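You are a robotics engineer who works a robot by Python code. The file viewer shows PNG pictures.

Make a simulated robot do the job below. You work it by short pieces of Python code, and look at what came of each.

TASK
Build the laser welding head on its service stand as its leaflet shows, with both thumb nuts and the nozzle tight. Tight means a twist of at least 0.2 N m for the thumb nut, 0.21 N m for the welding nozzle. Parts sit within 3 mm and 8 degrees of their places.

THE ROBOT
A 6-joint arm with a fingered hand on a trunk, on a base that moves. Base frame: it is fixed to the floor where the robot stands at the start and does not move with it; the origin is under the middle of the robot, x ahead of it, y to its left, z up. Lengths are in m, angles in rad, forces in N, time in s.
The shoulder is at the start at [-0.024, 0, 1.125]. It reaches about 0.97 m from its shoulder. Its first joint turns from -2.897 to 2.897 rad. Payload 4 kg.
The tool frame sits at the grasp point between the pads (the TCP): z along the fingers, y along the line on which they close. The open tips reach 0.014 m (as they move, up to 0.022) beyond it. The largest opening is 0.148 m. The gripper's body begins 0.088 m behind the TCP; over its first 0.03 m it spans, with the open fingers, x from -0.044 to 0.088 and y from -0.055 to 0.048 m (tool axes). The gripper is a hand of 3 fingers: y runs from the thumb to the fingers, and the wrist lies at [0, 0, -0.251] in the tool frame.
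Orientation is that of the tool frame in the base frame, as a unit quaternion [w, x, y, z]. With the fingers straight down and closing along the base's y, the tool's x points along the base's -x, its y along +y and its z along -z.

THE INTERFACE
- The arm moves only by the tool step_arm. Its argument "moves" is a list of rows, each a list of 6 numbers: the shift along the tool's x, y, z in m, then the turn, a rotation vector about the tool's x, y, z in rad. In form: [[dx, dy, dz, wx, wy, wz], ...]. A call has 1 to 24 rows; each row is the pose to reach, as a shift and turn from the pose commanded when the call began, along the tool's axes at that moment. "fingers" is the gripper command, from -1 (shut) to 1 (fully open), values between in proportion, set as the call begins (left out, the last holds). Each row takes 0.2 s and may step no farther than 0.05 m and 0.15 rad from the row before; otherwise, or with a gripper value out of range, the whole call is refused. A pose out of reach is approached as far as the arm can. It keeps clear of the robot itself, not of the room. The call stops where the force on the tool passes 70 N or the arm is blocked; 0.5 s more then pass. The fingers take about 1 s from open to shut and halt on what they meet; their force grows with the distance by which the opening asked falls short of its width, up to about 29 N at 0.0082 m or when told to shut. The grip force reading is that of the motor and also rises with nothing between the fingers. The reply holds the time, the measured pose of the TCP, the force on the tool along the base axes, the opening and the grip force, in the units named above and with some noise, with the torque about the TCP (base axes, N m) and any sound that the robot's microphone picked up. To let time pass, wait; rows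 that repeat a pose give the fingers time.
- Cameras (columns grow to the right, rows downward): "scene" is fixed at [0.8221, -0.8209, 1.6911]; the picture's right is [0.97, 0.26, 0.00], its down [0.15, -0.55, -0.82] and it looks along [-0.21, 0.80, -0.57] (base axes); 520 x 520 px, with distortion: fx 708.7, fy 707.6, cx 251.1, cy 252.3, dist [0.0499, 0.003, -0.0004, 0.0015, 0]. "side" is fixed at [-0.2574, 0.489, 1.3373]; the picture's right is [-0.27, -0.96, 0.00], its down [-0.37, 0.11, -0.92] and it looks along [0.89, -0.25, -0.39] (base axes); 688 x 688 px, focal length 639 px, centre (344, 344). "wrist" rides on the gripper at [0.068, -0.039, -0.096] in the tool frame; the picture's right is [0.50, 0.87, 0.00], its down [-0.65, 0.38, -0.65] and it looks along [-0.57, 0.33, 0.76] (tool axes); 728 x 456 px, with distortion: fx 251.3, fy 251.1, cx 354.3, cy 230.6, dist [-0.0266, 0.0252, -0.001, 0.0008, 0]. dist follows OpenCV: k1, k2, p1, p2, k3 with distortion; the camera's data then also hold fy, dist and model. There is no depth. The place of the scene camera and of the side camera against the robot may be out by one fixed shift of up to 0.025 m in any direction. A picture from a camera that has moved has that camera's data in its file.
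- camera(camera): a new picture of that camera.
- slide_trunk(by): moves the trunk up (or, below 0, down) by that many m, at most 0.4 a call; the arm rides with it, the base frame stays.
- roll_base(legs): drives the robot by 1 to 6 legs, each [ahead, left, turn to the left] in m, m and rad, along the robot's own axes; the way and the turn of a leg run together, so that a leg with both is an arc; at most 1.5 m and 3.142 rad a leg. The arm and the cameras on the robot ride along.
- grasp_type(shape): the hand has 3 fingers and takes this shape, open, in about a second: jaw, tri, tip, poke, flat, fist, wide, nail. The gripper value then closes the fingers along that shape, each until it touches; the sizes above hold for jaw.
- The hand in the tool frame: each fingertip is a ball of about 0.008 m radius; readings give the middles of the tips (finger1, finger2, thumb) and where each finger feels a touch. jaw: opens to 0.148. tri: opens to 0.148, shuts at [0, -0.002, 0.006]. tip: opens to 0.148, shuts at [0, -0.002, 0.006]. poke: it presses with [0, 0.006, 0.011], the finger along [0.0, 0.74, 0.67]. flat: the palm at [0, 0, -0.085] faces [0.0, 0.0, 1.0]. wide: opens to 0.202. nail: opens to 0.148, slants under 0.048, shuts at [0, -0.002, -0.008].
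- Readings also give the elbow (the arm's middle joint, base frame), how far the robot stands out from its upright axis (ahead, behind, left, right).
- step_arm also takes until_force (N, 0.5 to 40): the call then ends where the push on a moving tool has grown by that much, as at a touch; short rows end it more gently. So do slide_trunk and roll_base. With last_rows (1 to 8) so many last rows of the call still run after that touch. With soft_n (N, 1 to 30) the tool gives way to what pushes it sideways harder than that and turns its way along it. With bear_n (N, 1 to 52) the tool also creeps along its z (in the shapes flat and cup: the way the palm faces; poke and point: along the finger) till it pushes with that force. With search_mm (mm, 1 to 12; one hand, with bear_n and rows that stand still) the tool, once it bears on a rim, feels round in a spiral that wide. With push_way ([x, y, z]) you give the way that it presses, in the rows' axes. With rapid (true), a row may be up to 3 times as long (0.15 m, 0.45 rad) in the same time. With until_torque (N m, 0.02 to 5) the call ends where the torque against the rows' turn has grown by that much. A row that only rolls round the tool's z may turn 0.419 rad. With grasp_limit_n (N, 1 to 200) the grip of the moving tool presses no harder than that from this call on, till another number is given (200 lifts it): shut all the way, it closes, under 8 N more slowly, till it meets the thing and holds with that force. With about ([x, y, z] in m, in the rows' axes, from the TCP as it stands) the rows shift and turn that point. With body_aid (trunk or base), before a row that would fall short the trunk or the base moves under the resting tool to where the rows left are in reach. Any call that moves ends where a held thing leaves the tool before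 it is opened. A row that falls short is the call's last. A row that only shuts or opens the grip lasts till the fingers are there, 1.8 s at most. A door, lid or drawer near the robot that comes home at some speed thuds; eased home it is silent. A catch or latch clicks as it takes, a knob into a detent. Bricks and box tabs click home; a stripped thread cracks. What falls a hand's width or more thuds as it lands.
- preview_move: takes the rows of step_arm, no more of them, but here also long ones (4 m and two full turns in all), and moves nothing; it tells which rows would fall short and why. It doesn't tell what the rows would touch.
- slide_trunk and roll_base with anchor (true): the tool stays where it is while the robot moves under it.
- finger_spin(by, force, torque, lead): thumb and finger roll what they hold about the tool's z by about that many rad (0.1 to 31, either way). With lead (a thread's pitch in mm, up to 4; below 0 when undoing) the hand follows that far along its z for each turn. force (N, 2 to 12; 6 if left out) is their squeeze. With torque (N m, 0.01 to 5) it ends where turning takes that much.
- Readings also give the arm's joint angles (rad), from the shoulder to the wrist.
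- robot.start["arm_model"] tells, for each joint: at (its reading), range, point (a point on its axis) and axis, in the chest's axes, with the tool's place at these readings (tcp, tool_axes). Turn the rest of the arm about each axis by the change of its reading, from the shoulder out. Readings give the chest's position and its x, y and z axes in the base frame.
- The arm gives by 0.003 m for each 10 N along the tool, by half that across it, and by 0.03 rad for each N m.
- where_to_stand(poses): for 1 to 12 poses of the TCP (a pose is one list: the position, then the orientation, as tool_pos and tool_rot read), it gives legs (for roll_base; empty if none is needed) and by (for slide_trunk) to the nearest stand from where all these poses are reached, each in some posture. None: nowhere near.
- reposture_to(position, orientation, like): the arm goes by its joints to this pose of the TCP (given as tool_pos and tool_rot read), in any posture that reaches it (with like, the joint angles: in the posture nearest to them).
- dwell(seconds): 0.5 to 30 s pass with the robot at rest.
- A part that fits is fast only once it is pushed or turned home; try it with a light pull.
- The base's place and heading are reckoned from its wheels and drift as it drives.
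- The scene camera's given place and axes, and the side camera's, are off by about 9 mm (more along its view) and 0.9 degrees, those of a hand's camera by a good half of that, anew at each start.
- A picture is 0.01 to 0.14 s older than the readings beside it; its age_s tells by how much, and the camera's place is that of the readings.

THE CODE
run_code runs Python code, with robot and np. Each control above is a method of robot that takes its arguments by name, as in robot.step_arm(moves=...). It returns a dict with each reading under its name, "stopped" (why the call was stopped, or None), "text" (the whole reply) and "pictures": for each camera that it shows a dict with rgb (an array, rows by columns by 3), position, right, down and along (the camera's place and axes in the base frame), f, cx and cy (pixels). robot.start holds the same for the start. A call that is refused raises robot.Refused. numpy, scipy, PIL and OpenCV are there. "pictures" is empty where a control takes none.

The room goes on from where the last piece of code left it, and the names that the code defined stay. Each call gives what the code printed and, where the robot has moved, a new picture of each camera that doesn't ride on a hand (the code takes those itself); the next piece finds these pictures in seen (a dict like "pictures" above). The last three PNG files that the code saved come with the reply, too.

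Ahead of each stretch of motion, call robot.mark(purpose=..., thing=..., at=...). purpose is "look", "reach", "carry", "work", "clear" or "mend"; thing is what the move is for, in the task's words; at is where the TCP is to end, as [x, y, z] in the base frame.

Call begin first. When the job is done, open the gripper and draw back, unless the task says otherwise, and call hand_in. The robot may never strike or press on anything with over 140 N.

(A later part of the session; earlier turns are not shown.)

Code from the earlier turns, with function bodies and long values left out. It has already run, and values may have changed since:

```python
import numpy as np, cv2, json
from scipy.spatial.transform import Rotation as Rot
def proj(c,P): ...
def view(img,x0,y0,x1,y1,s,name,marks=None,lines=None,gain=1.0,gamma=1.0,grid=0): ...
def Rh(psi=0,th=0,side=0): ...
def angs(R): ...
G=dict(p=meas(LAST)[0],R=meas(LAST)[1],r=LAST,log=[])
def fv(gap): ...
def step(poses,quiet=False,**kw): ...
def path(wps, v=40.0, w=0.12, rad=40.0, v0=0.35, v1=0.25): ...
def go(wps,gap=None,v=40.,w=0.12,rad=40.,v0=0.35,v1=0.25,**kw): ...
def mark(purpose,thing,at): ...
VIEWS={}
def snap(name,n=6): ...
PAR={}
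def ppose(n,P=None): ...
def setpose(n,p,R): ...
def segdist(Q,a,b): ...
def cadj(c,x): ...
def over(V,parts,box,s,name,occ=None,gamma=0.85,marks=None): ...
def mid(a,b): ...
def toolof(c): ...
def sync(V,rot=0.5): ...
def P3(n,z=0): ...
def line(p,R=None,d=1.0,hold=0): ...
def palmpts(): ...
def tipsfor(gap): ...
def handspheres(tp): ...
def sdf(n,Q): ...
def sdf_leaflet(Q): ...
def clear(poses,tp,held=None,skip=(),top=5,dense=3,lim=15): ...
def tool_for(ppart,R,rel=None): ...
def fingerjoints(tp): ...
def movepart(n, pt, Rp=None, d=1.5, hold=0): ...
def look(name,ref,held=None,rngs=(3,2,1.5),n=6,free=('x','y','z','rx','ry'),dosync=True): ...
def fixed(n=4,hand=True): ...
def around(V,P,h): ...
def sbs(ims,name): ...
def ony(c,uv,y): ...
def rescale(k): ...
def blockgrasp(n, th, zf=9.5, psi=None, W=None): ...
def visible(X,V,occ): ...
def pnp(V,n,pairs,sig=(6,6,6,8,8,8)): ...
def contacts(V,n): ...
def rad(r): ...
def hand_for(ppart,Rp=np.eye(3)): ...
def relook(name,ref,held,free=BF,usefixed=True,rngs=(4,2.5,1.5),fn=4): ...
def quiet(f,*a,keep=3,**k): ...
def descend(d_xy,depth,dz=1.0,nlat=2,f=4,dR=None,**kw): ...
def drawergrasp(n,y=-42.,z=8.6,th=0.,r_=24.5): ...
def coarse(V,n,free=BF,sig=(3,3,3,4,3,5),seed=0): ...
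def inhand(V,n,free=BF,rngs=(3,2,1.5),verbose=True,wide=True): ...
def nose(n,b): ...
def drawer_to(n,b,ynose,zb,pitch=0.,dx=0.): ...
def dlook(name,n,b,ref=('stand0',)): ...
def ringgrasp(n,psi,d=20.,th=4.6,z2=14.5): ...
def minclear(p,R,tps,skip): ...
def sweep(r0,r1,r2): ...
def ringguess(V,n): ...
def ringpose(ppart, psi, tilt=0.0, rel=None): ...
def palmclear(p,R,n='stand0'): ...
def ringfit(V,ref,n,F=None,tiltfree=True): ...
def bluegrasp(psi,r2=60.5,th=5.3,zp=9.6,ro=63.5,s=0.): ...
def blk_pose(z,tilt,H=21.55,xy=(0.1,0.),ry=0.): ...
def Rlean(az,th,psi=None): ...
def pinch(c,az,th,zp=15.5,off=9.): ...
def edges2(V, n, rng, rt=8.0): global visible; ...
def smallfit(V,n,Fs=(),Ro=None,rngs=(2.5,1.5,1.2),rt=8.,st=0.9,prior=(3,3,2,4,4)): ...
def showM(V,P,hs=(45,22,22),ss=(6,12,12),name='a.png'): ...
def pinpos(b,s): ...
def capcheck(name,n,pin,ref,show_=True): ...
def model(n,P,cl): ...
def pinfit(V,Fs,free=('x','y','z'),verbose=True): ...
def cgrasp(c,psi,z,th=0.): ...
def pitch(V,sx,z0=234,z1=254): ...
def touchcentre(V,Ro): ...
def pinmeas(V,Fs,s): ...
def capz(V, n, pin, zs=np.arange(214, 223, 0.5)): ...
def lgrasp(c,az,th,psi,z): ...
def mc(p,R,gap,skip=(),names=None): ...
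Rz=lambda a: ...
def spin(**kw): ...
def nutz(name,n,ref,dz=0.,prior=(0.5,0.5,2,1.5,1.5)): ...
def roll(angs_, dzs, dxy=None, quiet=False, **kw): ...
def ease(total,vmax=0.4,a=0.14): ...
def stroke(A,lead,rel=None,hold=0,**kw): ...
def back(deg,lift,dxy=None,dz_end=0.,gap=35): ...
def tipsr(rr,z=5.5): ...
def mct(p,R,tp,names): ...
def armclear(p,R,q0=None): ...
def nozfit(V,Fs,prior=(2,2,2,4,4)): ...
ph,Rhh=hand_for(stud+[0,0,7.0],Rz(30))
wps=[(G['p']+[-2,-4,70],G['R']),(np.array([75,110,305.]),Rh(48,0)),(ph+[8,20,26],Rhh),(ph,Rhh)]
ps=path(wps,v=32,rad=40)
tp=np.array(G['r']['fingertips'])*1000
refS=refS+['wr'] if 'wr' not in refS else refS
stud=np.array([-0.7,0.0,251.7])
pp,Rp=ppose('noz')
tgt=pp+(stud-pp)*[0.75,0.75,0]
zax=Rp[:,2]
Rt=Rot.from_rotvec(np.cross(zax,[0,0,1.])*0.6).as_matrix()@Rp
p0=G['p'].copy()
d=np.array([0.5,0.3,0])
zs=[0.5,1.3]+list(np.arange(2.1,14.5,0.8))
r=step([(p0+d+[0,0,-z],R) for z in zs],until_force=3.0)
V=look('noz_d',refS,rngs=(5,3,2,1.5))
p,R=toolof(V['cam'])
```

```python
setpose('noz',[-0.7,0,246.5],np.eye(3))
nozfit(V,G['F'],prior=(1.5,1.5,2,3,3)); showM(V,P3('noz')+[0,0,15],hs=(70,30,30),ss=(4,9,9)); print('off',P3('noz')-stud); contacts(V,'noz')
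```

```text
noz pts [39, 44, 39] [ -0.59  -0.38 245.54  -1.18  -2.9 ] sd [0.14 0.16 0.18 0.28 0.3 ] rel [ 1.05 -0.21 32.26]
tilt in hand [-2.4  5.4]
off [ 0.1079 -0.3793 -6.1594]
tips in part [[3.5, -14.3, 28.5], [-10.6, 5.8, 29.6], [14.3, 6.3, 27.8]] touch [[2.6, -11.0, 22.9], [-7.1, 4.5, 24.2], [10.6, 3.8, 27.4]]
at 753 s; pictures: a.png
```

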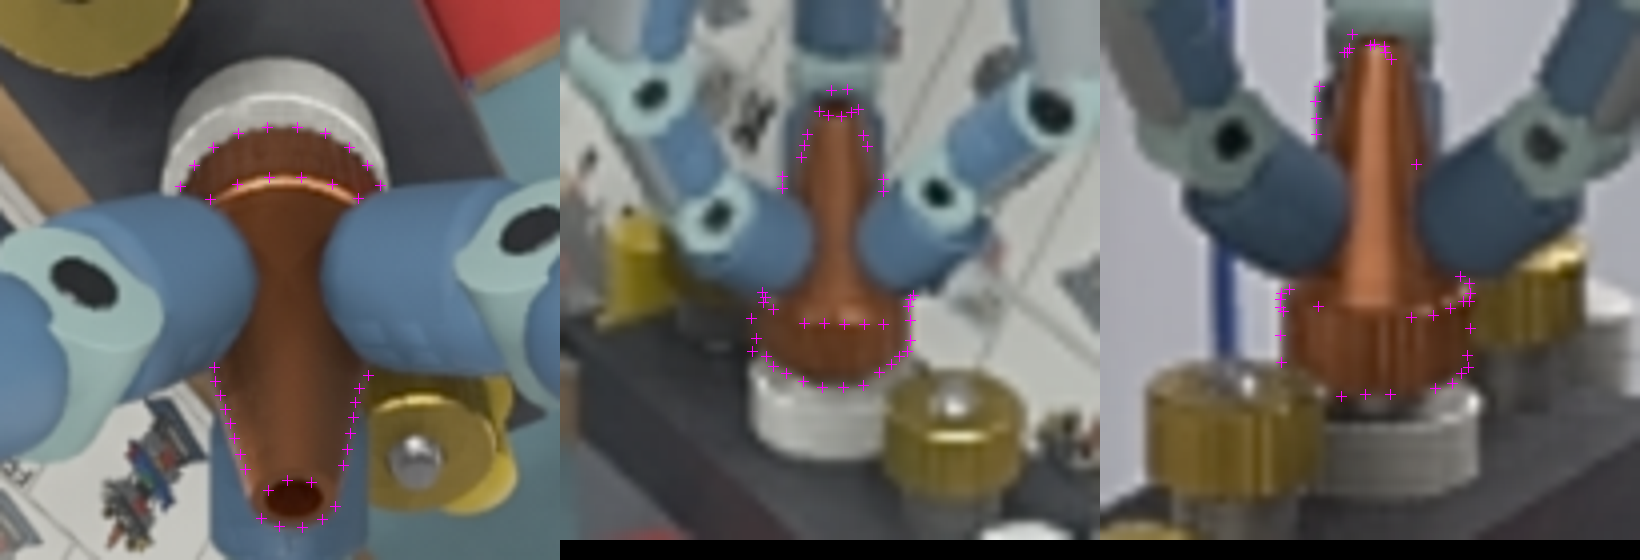

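```python
p0=G['p'].copy(); R0=G['R']; G.pop('rel',None)
mark('reach','welding nozzle',[-0.7,0,270.5])
r=step([(p0,R0)]*3,fingers=fv(33),grasp_limit_n=200); print(rad(r))
r=step(line([-0.7,0.0,270.5],Rh(60,0),d=2.5,hold=1),until_force=4); print(rad(r))
V=look('noz_o',refS,rngs=(5,3,2,1.5)); G['F']=fixed(8)
setpose('noz',[-0.7,0,245.5],np.eye(3))
nozfit(V,G['F'],prior=(1.5,1.5,2,3,3)); showM(V,P3('noz')+[0,0,15],hs=(70,30,30),ss=(4,9,9)); contacts(V,'noz'); G.pop('rel')
```

```text
t 753.9 p [  1.1   0.9 275. ] ang [60.17  2.23 -1.8 ] cmd [  0.4  -0.8 277.8] F [0.2 0.2 0.3] M [-0.04  0.02  0.04] gap 32.6 ff 0.0 stop None {'mean force': [-0.84, -0.21, -0.02], "joints allow a turn about the tool's z of": [5.061, -0.873]}
[[23.5, -0.2, 5.6], [24.1, 0.1, 6.2], [24.1, 0.3, 6.0]]
 t 755.1 p [  0.7  -0.3 268.6] ang [59.85  0.18  0.42] cmd [ -0.7   0.  270.5] F [-0.6 -0.4 -0.1] M [ 0.01 -0.02 -0.03] gap 32.7 ff 0.0 stop None {"joints allow a turn about the tool's z of": [5.061, -0.873]}
[[24.5, -0.0, 5.8], [24.1, 0.1, 6.2], [24.1, 0.3, 6.0]]
noz_o meas [  0.7  -0.3 268.6] [59.85  0.18  0.42] from cam [  0.8  -0.7 268.1] [59.84  0.25  0.35] cmd [ -0.7   0.  270.5] [60.  0.  0.]
n 455 med 0.37 
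  cam 0 [ 1.12  0.45  0.3  -0.11  0.35  0.08] [0.14 0.11 0.13 0.03 0.05 0.05]
vision [  0.4   -0.01 270.24] [59.98  0.39 -0.01] minus meas [-0.27  0.27  1.62] minus cmd [ 1.1  -0.01 -0.26]
noz pts [65, 53, 55] [ -0.2   -0.39 247.02   0.01  -0.84] sd [0.11 0.08 0.15 0.21 0.29] rel [-0.62  0.17 23.22]
tilt in hand [-0.4  1.1]
tips in part [[0.8, -24.1, 17.3], [-20.0, 12.5, 17.5], [21.8, 12.2, 16.8]] touch []
at 755 s; pictures: scene, side, a.png
```

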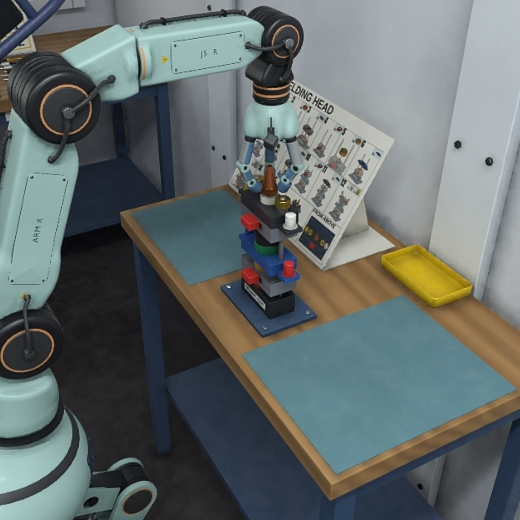

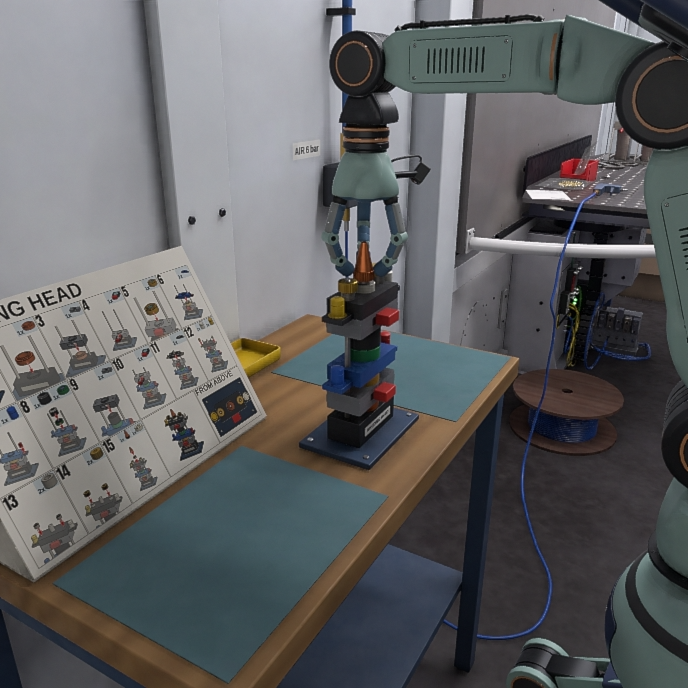

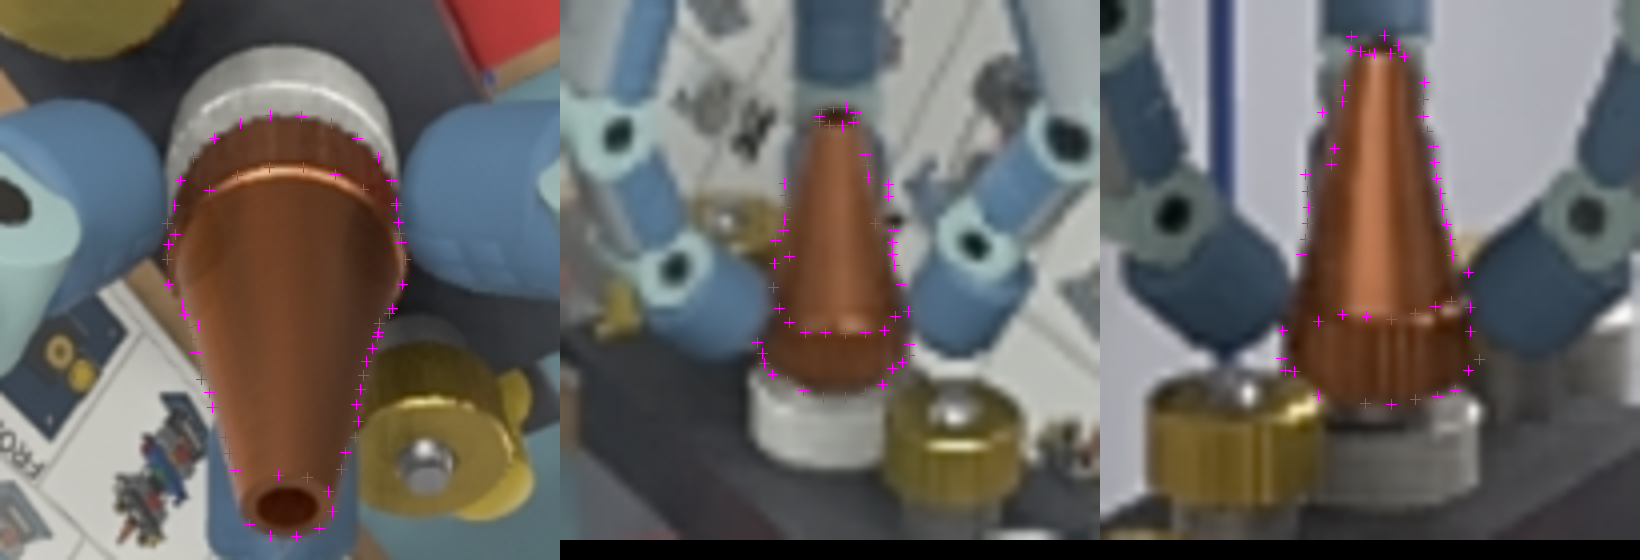

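```python
mark('work','welding nozzle',[-0.5,0,264])
p0=G['p'].copy(); R=Rh(60,0)
r=step([(p0+[-0.5,-0.2,-0.6],R)]*3,fingers=fv(14),grasp_limit_n=8); print(rad(r))
W0=snap('noz_s0')
r=stroke(ease(np.radians(278),vmax=0.3,a=0.1),1.4,until_torque=0.13); print(rad(r))
W=snap('noz_s1'); G['F']=fixed(8)
ims=[view(X['img'],300,130,410,300,3.5,None,gamma=0.8) for X in (W0,W)]+[view(X['img'],*around(X,[0,0,262],h),s,None,gamma=0.7) for X,h,s in zip(G['F'],(32,32),(8,8))]; sbs(ims,'a.png')
```

```text
t 756.1 p [  0.9  -0.4 268.1] ang [59.69 -0.17  0.19] cmd [ -0.1  -0.2 269.6] F [ 0.2 -1.   0.8] M [-0.03 -0.    0.01] gap 24.3 ff 5.0 stop None {'mean force': [0.03, -0.32, 0.91], 'touch': [[0.0117, 0.0062, 0.0091], [-0.0116, 0.0074, 0.0094], [-0.0002, -0.0126, 0.0096]], "joints allow a turn about the tool's z of": [5.061, -0.873]}
[[18.2, -0.7, 4.7], [18.9, -0.2, 5.1], [18.2, -0.1, 5.2]]
noz_s0 meas [  0.9  -0.4 268.1] [59.69 -0.17  0.19] from cam [  1.1  -0.8 267.8] [59.89 -0.14  0.01] cmd [ -0.1  -0.2 269.6] [60.  0.  0.]
 t 760.3 p [  0.3  -0.6 268.6] ang [141.57  -0.33  -0.11] cmd [ -0.1  -0.2 268.6] F [1.  2.4 5. ] M [-0.01 -0.12  0.02] gap 20.7 ff 8.4 stop None {'touch': [[0.0115, 0.0068, 0.0112], [-0.0117, 0.0062, 0.0092], [-0.0003, -0.012, 0.0075]], "joints allow a turn about the tool's z of": [0.175, -5.76]}
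[[17.4, -0.7, 5.2], [17.0, 0.3, 4.2], [17.2, 0.2, 5.5]]
noz_s1 meas [  0.3  -0.6 268.6] [141.57  -0.33  -0.11] from cam [  1.6  -0.6 269.4] [141.49  -0.43  -0.4 ] cmd [ -0.1  -0.2 268.6] [142.   0.   0.]
at 760 s; pictures: scene, side, a.png
```

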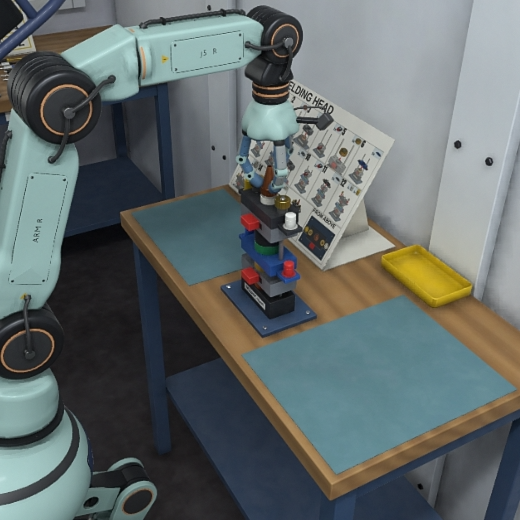

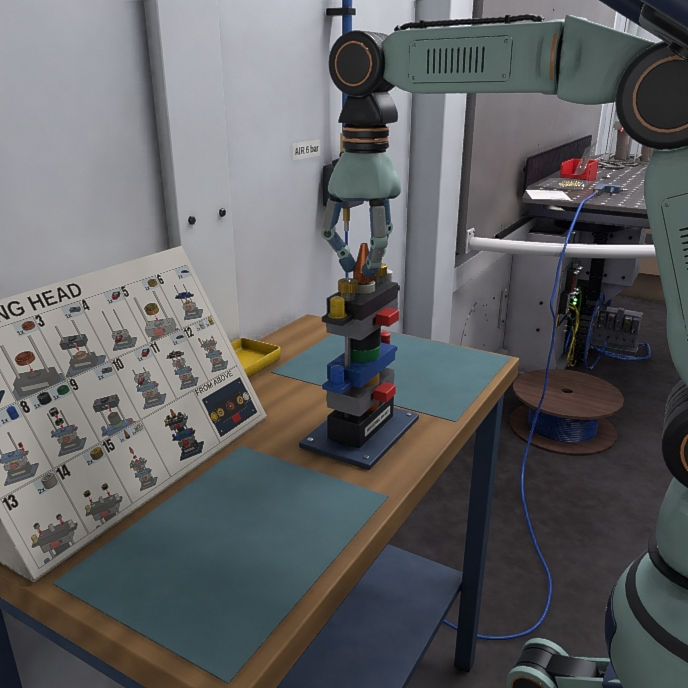

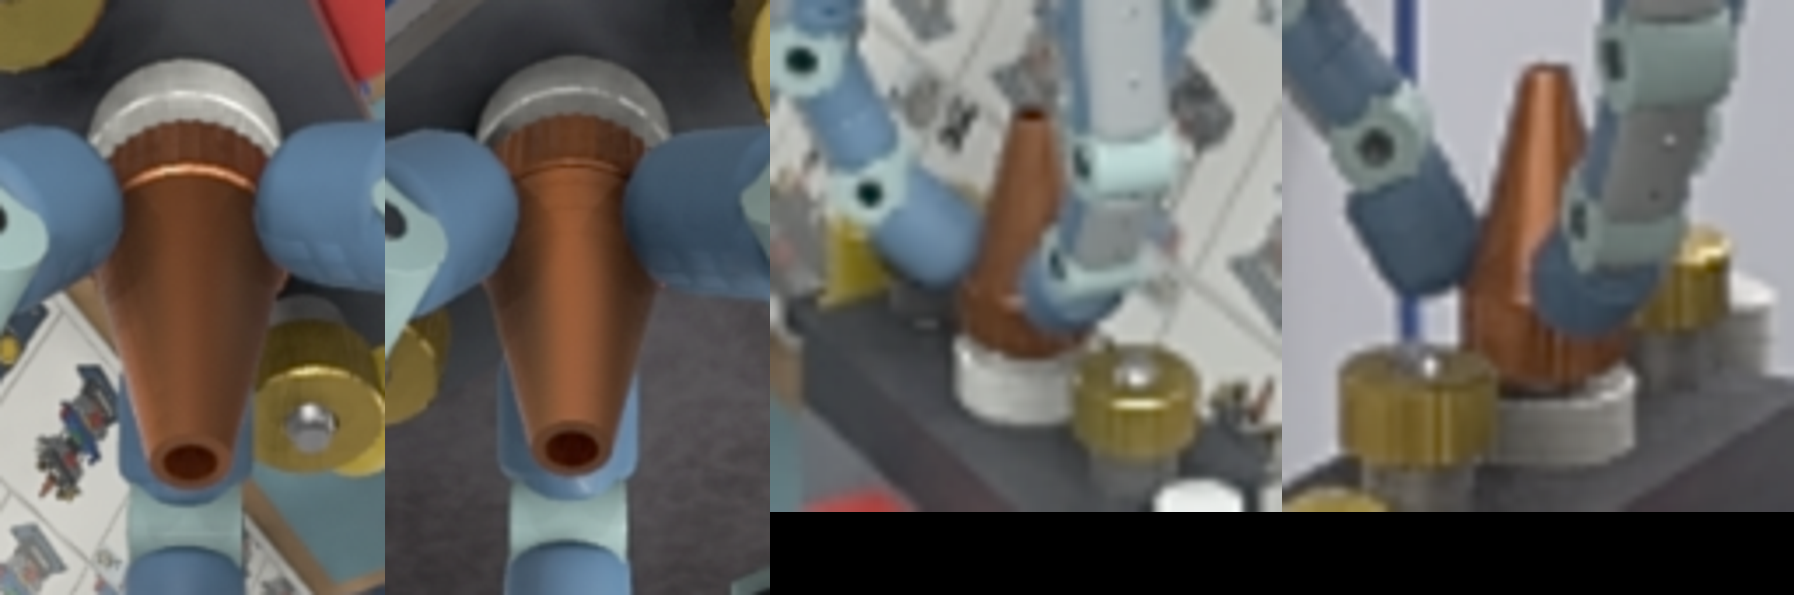

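```python
r=back(314,2.0,gap=33); print(rad(r))
def nozlook(name,dz=0.):
    V=look(name,refS,rngs=(5,3,2,1.5)); G['F']=fixed(8); PAR['noz.z']+=dz
    nozfit(V,G['F'],prior=(1,1,2,2,2)); showM(V,P3('noz')+[0,0,15],hs=(70,32,32),ss=(4,8,8)); contacts(V,'noz'); G.pop('rel'); return V
def tipz(F):
    # height of the nozzle's top edge in a fixed picture (side camera)
    zs=np.arange(280,304,0.1); c=F['cam']; d=np.array([-0.5,0,0])-c['t']; d[2]=0; d/=np.linalg.norm(d); s=np.cross(d,[0,0,1.])
    from scipy.ndimage import map_coordinates
    pr=np.mean([map_coordinates((F['img'][...,0].astype(float)-F['img'][...,2]),proj(c,np.array([-0.7,0,0])+s*o+np.outer(zs,[0,0,1.]))[:,::-1].T,order=1) for o in (-1.5,0,1.5)],0)
    g=np.gradient(pr); return round(zs[np.argmin(np.convolve(g,np.ones(15),'same'))],2)
V=nozlook('noz_b1',-1.0); print([tipz(F) for F in G['F']],[tipz(m[0]) for m in VIEWS['noz_o']['M'][1:]])
```

```text
t 765.7 p [ -0.8  -0.7 266.9] ang [95.65 -0.36 -0.2 ] cmd [ -0.1  -0.2 268.6] F [-0.3 -0.4 -0.1] M [ 0.04 -0.01  0.01] gap 32.2 ff 0.1 stop None {"joints allow a turn about the tool's z of": [5.585, -0.175]}
[[24.7, 0.2, 5.2], [24.1, -0.3, 6.1], [24.5, 0.7, 5.5]]
noz_b1 meas [ -0.8  -0.7 266.9] [95.65 -0.36 -0.2 ] from cam [ -0.4  -1.  267.7] [95.63 -0.1  -0.39] cmd [ -0.1  -0.2 268.6] [96.  0.  0.]
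n 246 med 0.36 
  cam 0 [-0.46  0.34  1.74  0.22  0.04  0.26] [0.17 0.14 0.2  0.06 0.07 0.06]
vision [ -0.8   -0.06 269.82] [96.02 -0.14  0.03] minus meas [0.02 0.59 2.9 ] minus cmd [-0.7   0.15  1.26]
noz pts [60, 47, 43] [  0.3   -0.35 245.83  -0.08  -2.19] sd [0.13 0.1  0.17 0.19 0.3 ] rel [-0.41 -1.01 23.99]
tilt in hand [0.3 2. ]
tips in part [[14.0, -19.8, 18.3], [-24.3, -2.6, 18.8], [10.2, 22.4, 18.2]] touch []
[np.float64(297.7), np.float64(295.5)] [np.float64(297.7), np.float64(298.1)]
at 766 s; pictures: scene, side, a.png
```

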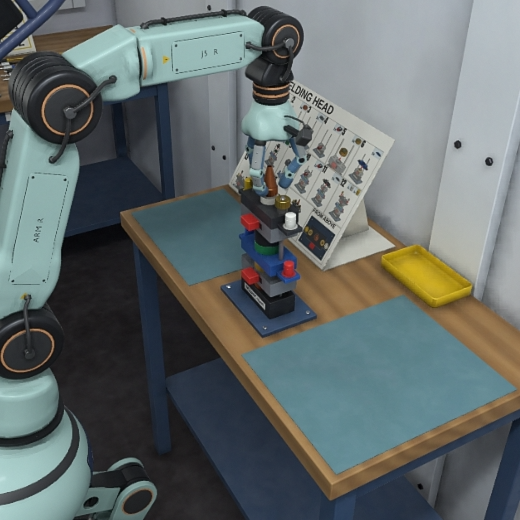

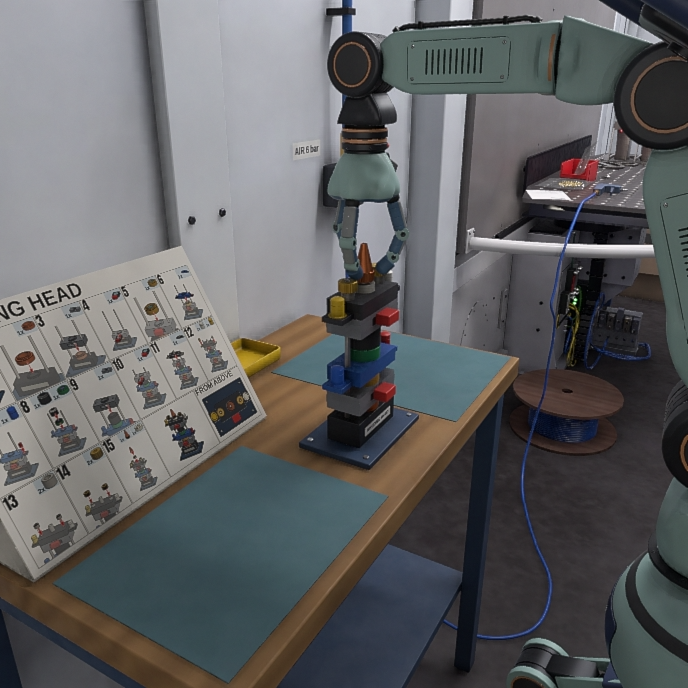

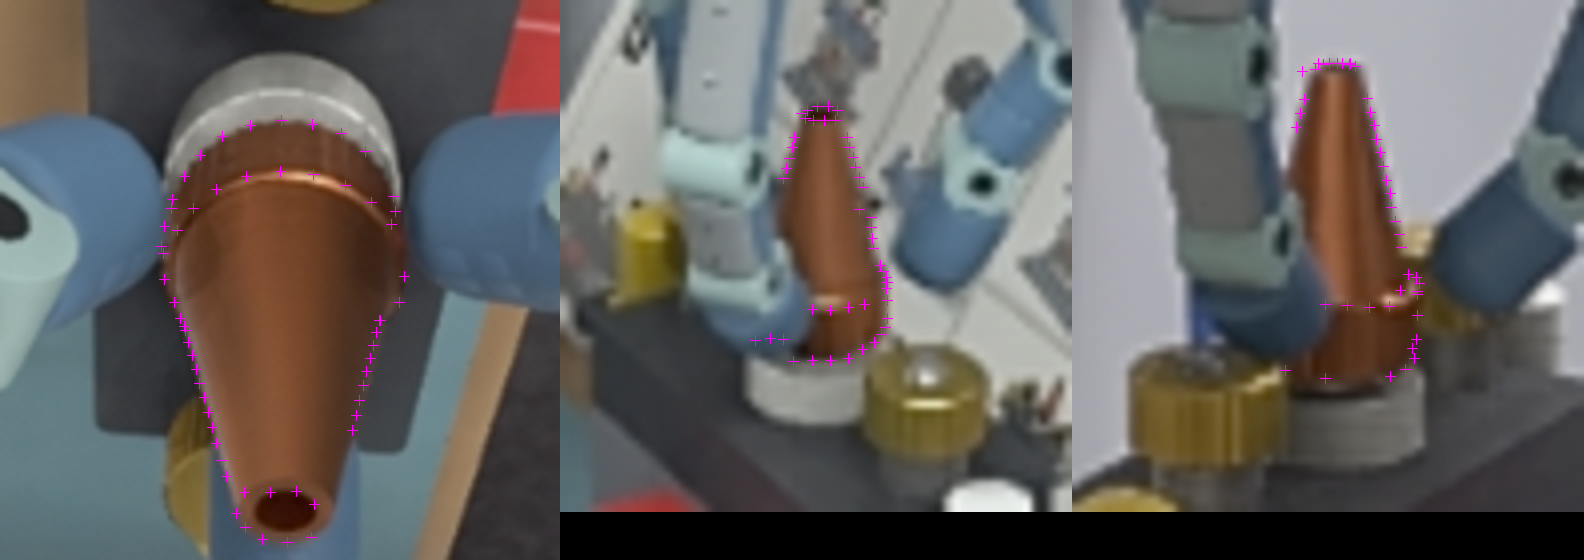

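```python
mark('work','welding nozzle',[-0.5,0,268.5])
r=stroke(ease(np.radians(312),vmax=0.36,a=0.12),1.4,hold=3,fingers=fv(14),grasp_limit_n=8,until_torque=0.13)
print(rad(r)); print(r['text'][-600:])
```

```text
t 770.5 p [  0.5  -0.7 267.6] ang [143.91  -0.14  -0.29] cmd [ -0.8  -0.1 268.6] F [ 2.6 -0.9  3.4] M [-0.08 -0.12  0.04] gap 20.7 ff 7.8 stop None {'touch': [[0.013, 0.0063, 0.0121], [-0.0115, 0.0081, 0.0107], [-0.0002, -0.012, 0.0076]], "joints allow a turn about the tool's z of": [0.175, -5.76]}
[[17.0, -1.2, 4.9], [15.9, -0.4, 4.8], [17.3, -0.8, 5.9]]

fingertips: [[0.0153, 0.0075, 0.0049], [-0.0136, 0.0083, 0.0048], [-0.0008, -0.0173, 0.0059]]
touch: [[0.013, 0.0063, 0.0121], [-0.0115, 0.0081, 0.0107], [-0.0002, -0.012, 0.0076]]
joint angles: [-0.077, -0.003, 0.0, 1.382, -0.024, 1.548, 2.772]
elbow: [0.3275, -0.0183, 1.3127]
joints allow a turn about the tool's z of: [0.175, -5.76]
trunk travel left (down, up): [-0.105, 0.212]
robot x, y, heading: [0.2701, -0.0781, 0.743]
stands out: [0.52, 0.318, 0.34, 0.26]
chest position: [0.222, -0.1206, 0.9611]
chest axes: [[0.7192, 0.6613, -0.2133], [-0.6768, 0.7362, 0.0004], [0.1573, 0.1441, 0.977]]
at 770 s; pictures: scene, side
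```

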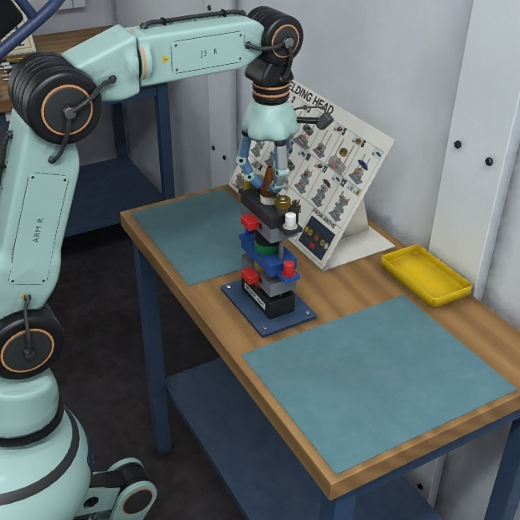

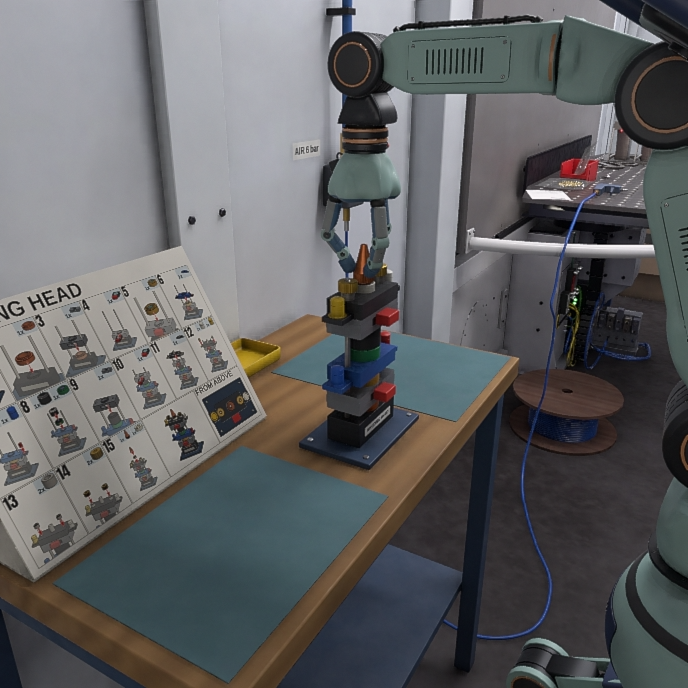

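```python
r=back(312,2,gap=33)
V=nozlook('noz_s2',dz=-1.2)
print(P3('noz'))
```

```text
t 776.2 p [ -0.6   1.  264.7] ang [95.9  -0.34  0.03] cmd [ -0.8  -0.1 268.6] F [-0.8 -0.1  1.2] M [ 0.01  0.01 -0.01] gap 32.3 ff 0.0 stop None {'touch': [None, [-0.0271, 0.0114, 0.0115], None], "joints allow a turn about the tool's z of": [5.585, -0.349]}
noz_s2 meas [ -0.6   1.  264.7] [95.9  -0.34  0.03] from cam [  0.6   0.5 263.7] [95.95 -0.29 -0.18] cmd [ -0.8  -0.1 268.6] [95.89 -0.15 -0.09]
n 255 med 0.39 
  cam 0 [-0.46  0.46 -0.37  0.39  0.13  0.21] [0.14 0.14 0.2  0.06 0.06 0.06]
vision [ -1.12   1.11 266.6 ] [96.12 -0.17  0.32] minus meas [-0.56  0.06  1.88] minus cmd [-0.32  1.17 -2.  ]
noz pts [57, 44, 45] [  0.11  -0.31 244.42   0.17  -2.23] sd [0.13 0.11 0.18 0.22 0.31] rel [-1.66 -1.   22.18]
tilt in hand [0.4 2.1]
tips in part [[13.8, -17.3, 15.6], [-24.1, -0.7, 16.9], [9.0, 24.5, 16.1]] touch [None, [-30.2, 2.1, 11.8], None]
[  0.1051  -0.3072 244.4209]
at 776 s; pictures: scene, side, a.png
```

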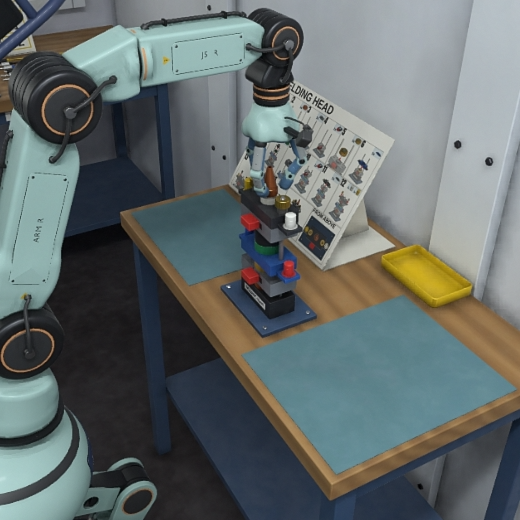

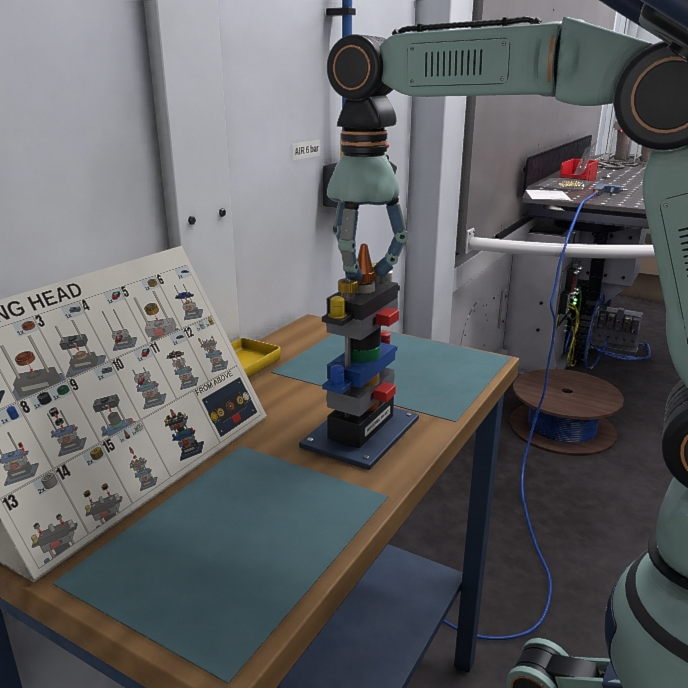

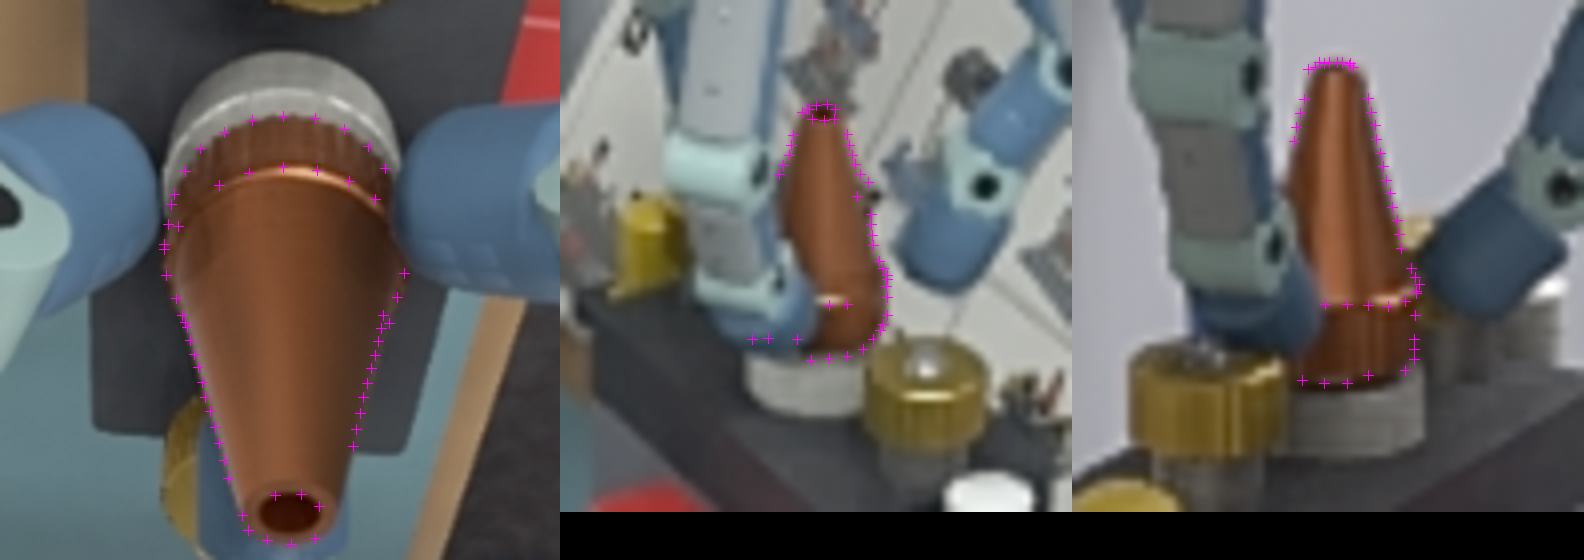

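```python
def stroke2(A,lead,dz0=0.,dxy=None,hold=3,**kw):
    A=np.r_[np.zeros(hold),A]
    dz=-dz0*np.minimum(1,(np.arange(len(A))+1)/max(1,np.ceil(abs(dz0)/1.7)))+A*lead/6.283
    return roll(A,dz,dxy=dxy,**kw)
r=stroke2(ease(np.radians(312),vmax=0.36,a=0.12),1.4,dz0=1.6,fingers=fv(14),grasp_limit_n=8,until_torque=0.13)
print(rad(r))
```

```text
t 780.7 p [  0.   -1.2 266.3] ang [143.55  -0.32  -0.47] cmd [ -1.1   1.1 267. ] F [0.6 0.8 3.2] M [-0.01 -0.06  0.02] gap 22.4 ff 8.3 stop None {'touch': [[0.0139, 0.0047, 0.0112], [-0.0103, 0.0066, 0.0085], [-0.0005, -0.0108, 0.0052]], "joints allow a turn about the tool's z of": [0.175, -5.76]}
[[16.7, -2.0, 5.3], [16.7, 0.9, 3.7], [16.7, -0.4, 4.6]]
at 781 s; pictures: scene, side
```

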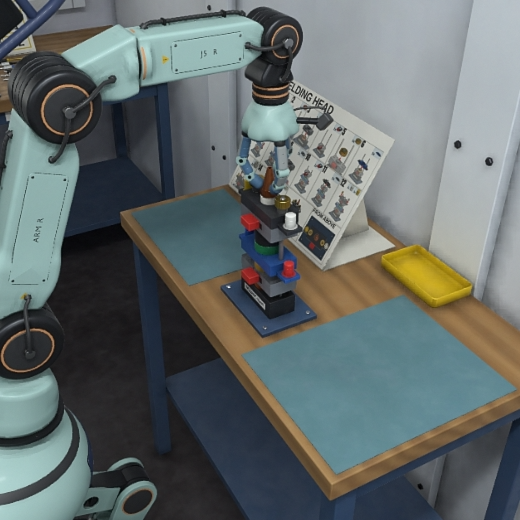

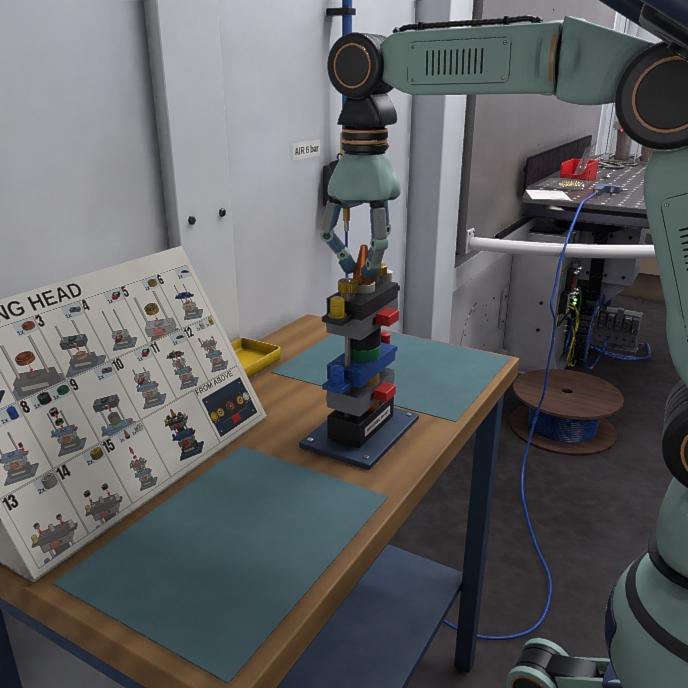

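```python
r=back(312,3,dz_end=-1.2,gap=32)
V=nozlook('noz_s3',dz=-1.25)
print(P3('noz'))
```

```text
t 785.6 p [ -0.2  -1.  266.7] ang [96.06 -0.23  0.02] cmd [ -1.1   1.1 268.2] F [0.3 0.3 0.1] M [-0.01 -0.01  0.01] gap 31.4 ff 0.1 stop None {"joints allow a turn about the tool's z of": [5.585, -0.175]}
noz_s3 meas [ -0.2  -1.  266.7] [96.06 -0.23  0.02] from cam [  0.2   0.3 266.6] [96.01 -0.3  -0.1 ] cmd [ -1.1   1.1 268.2] [96.02 -0.21  0.12]
n 255 med 0.43 
  cam 0 [ 0.21 -0.41  1.28  0.33  0.23  0.44] [0.15 0.14 0.21 0.06 0.06 0.06]
vision [ -0.77   0.1  269.1 ] [96.47 -0.06  0.36] minus meas [-0.59  1.1   2.37] minus cmd [ 0.35 -1.    0.91]
noz pts [60, 46, 40] [ -0.21  -0.51 242.94  -0.4   -1.44] sd [0.13 0.12 0.18 0.22 0.31] rel [-0.83 -0.46 26.15]
tilt in hand [0.9 1.3]
tips in part [[13.7, -19.2, 19.4], [-24.5, -1.6, 20.5], [9.1, 21.8, 20.8]] touch []
[ -0.2088  -0.5058 242.9444]
at 786 s; pictures: scene, side, a.png
```

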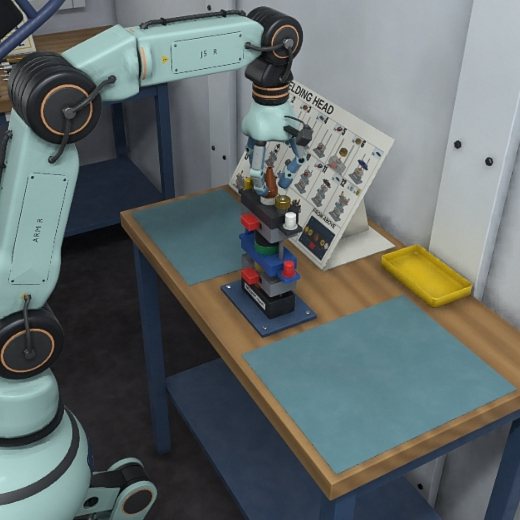

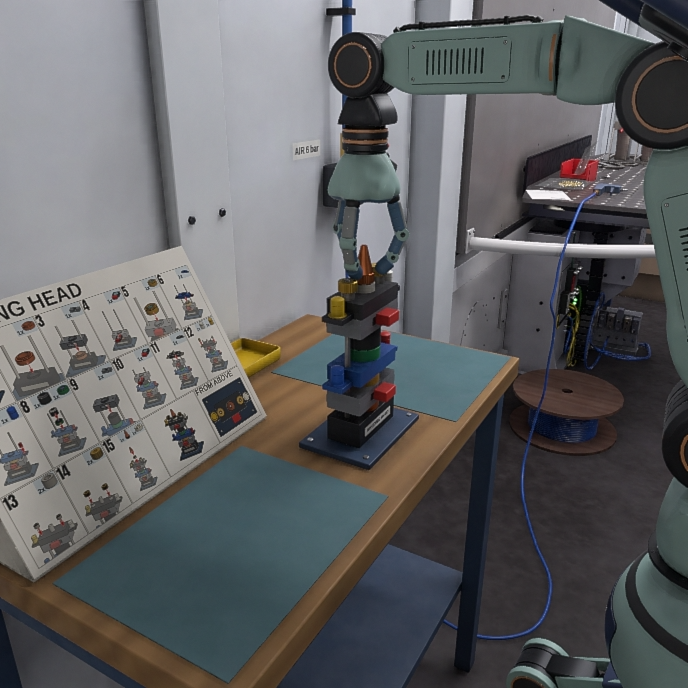

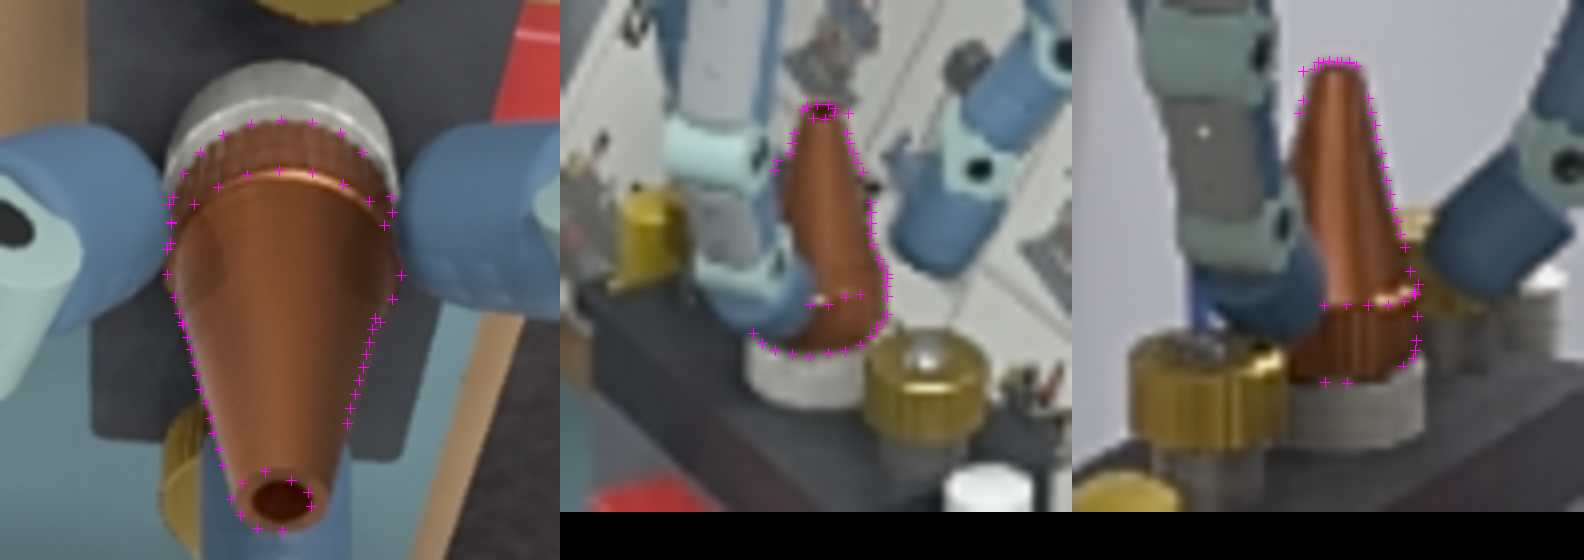

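```python
r=stroke2(ease(np.radians(312),vmax=0.36,a=0.12),1.5,dz0=-1.5,dxy=[0.4,-0.3],fingers=fv(14),grasp_limit_n=8,until_torque=0.13)
print(rad(r))
```

```text
t 789.9 p [  1.4   0.7 266.9] ang [-171.93   -0.27   -0.39] cmd [  1.4   0.7 266.9] F [-0.1  4.7  2. ] M [ 0.01 -0.01  0.07] gap 19.2 ff 7.9 stop stopped in row 20: the torque grew by the amount asked; the commanded pose is now the measured one {'touch': [[0.0123, 0.0064, 0.0105], [-0.0124, 0.0074, 0.0075], [-0.0009, -0.0095, 0.0072]], "joints allow a turn about the tool's z of": [0.873, -4.887], 'stopped in row 20': 'the torque grew by the amount asked; the commanded pose is now the measured one'}
[[17.3, -0.7, 6.0], [17.2, 2.3, 4.4], [16.0, -0.6, 5.7]]
at 790 s; pictures: scene, side
```

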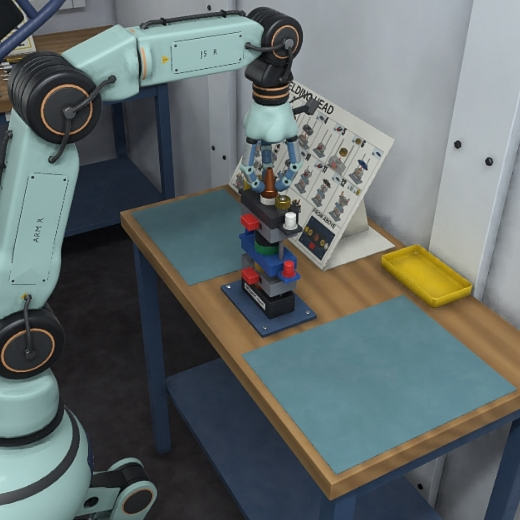

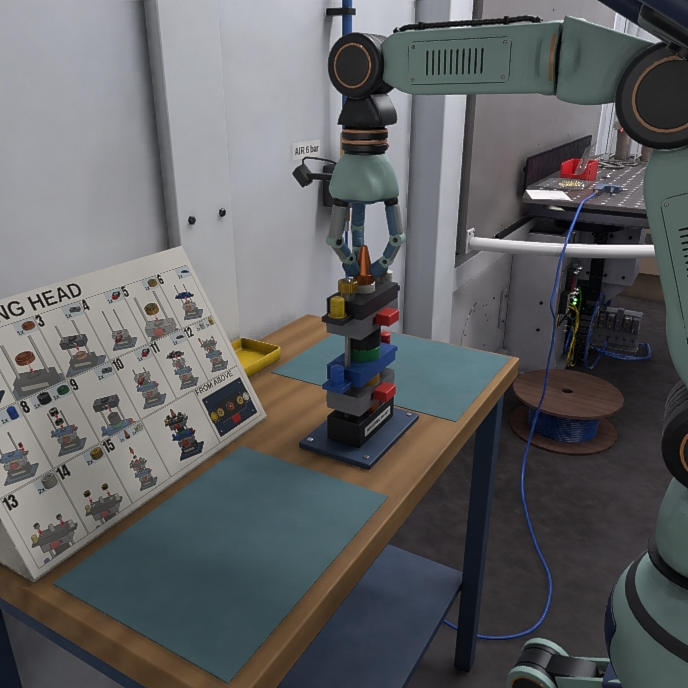

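```python
V=nozlook('noz_s4',dz=-1.15)
print(P3('noz'))
print({k:round(float(v),2) for k,v in PAR.items() if k.startswith('noz') or k.startswith('wr') or k.startswith('whi') or k.startswith('ring') or k.startswith('cer')})
```

```text
noz_s4 meas [  1.4   0.7 266.9] [-171.93   -0.27   -0.39] from cam [  0.3   1.9 267.1] [-171.97   -0.09   -0.48] cmd [  1.4   0.7 266.9] [-171.93   -0.27   -0.39]
n 339 med 0.43 
  cam 0 [-0.64 -0.25  0.74  0.09  0.54  0.11] [0.34 0.17 0.28 0.04 0.08 0.06]
vision [ -0.24   0.87 267.5 ] [-171.84   -0.37    0.1 ] minus meas [-1.6   0.16  0.58] minus cmd [-1.6   0.16  0.58]
noz pts [26, 50, 39] [  0.07  -0.11 241.94   0.51  -1.11] sd [0.32 0.21 0.17 0.33 0.5 ] rel [-0.22  1.18 25.55]
tilt in hand [ 1.3 -0. ]
tips in part [[13.2, 12.4, 19.2], [0.3, -16.1, 21.2], [-15.0, 6.6, 20.2]] touch [[10.5, 10.2, 14.8], [2.3, -13.1, 18.0], [-9.1, 3.9, 18.5]]
[  0.0744  -0.1097 241.9414]
{'ring.Ro': 26.02, 'ring.Rs': 17.12, 'ring.hs': 4.15, 'ring.Ri': 14.59, 'wring.Ro': 16.1, 'wring.Ri': 8.55, 'wring.h': 11.45, 'nozzle.Ro': 14.62, 'nozzle.h': 12.6, 'nozzle.R1': 13.38, 'nozzle.R2': 3.99, 'nozzle.H': 50.77, 'wr.x': -0.5, 'wr.y': 0.0, 'wr.z': 229.2, 'wr.yaw': 0.0, 'wr.rx': 0.0, 'wr.ry': 0.0, 'noz.x': 0.07, 'noz.y': -0.11, 'noz.z': 241.94, 'noz.yaw': 0.0, 'noz.rx': 0.51, 'noz.ry': -1.11}
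at 790 s; pictures: a.png
```

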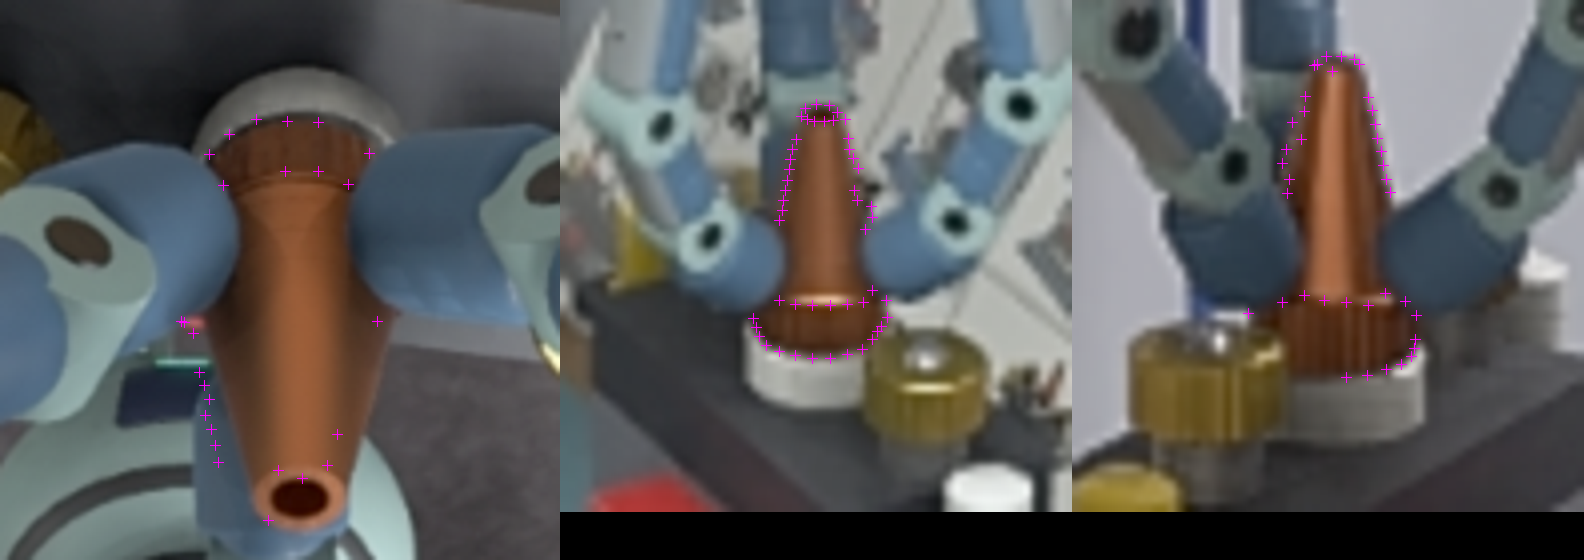

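```python
mark('work','welding nozzle',[-0.3,0.5,267.3])
A=np.r_[0,0.08*np.arange(1,11)]
r=roll(A,A*0.24,dxy=[0,0.5],fingers=-1,grasp_limit_n=20,until_torque=0.24)
print(rad(r))
```

```text
t 791.8 p [  0.9   0.6 266.7] ang [169.83  -0.4   -0.66] cmd [  0.9   0.6 266.7] F [-0.7  0.7  1.5] M [ 0.04 -0.09  0.29] gap 19.5 ff 19.7 stop stopped in row 6: the torque grew by the amount asked; the commanded pose is now the measured one {'touch': [[0.0131, 0.0067, 0.0122], [-0.0108, 0.0068, 0.0092], [-0.0008, -0.0096, 0.0063]], "joints allow a turn about the tool's z of": [0.524, -5.236], 'stopped in row 6': 'the torque grew by the amount asked; the commanded pose is now the measured one'}
[[17.3, -3.6, 5.9], [15.9, -1.6, 5.4], [14.5, 0.0, 4.5]]
at 792 s; pictures: scene, side
```

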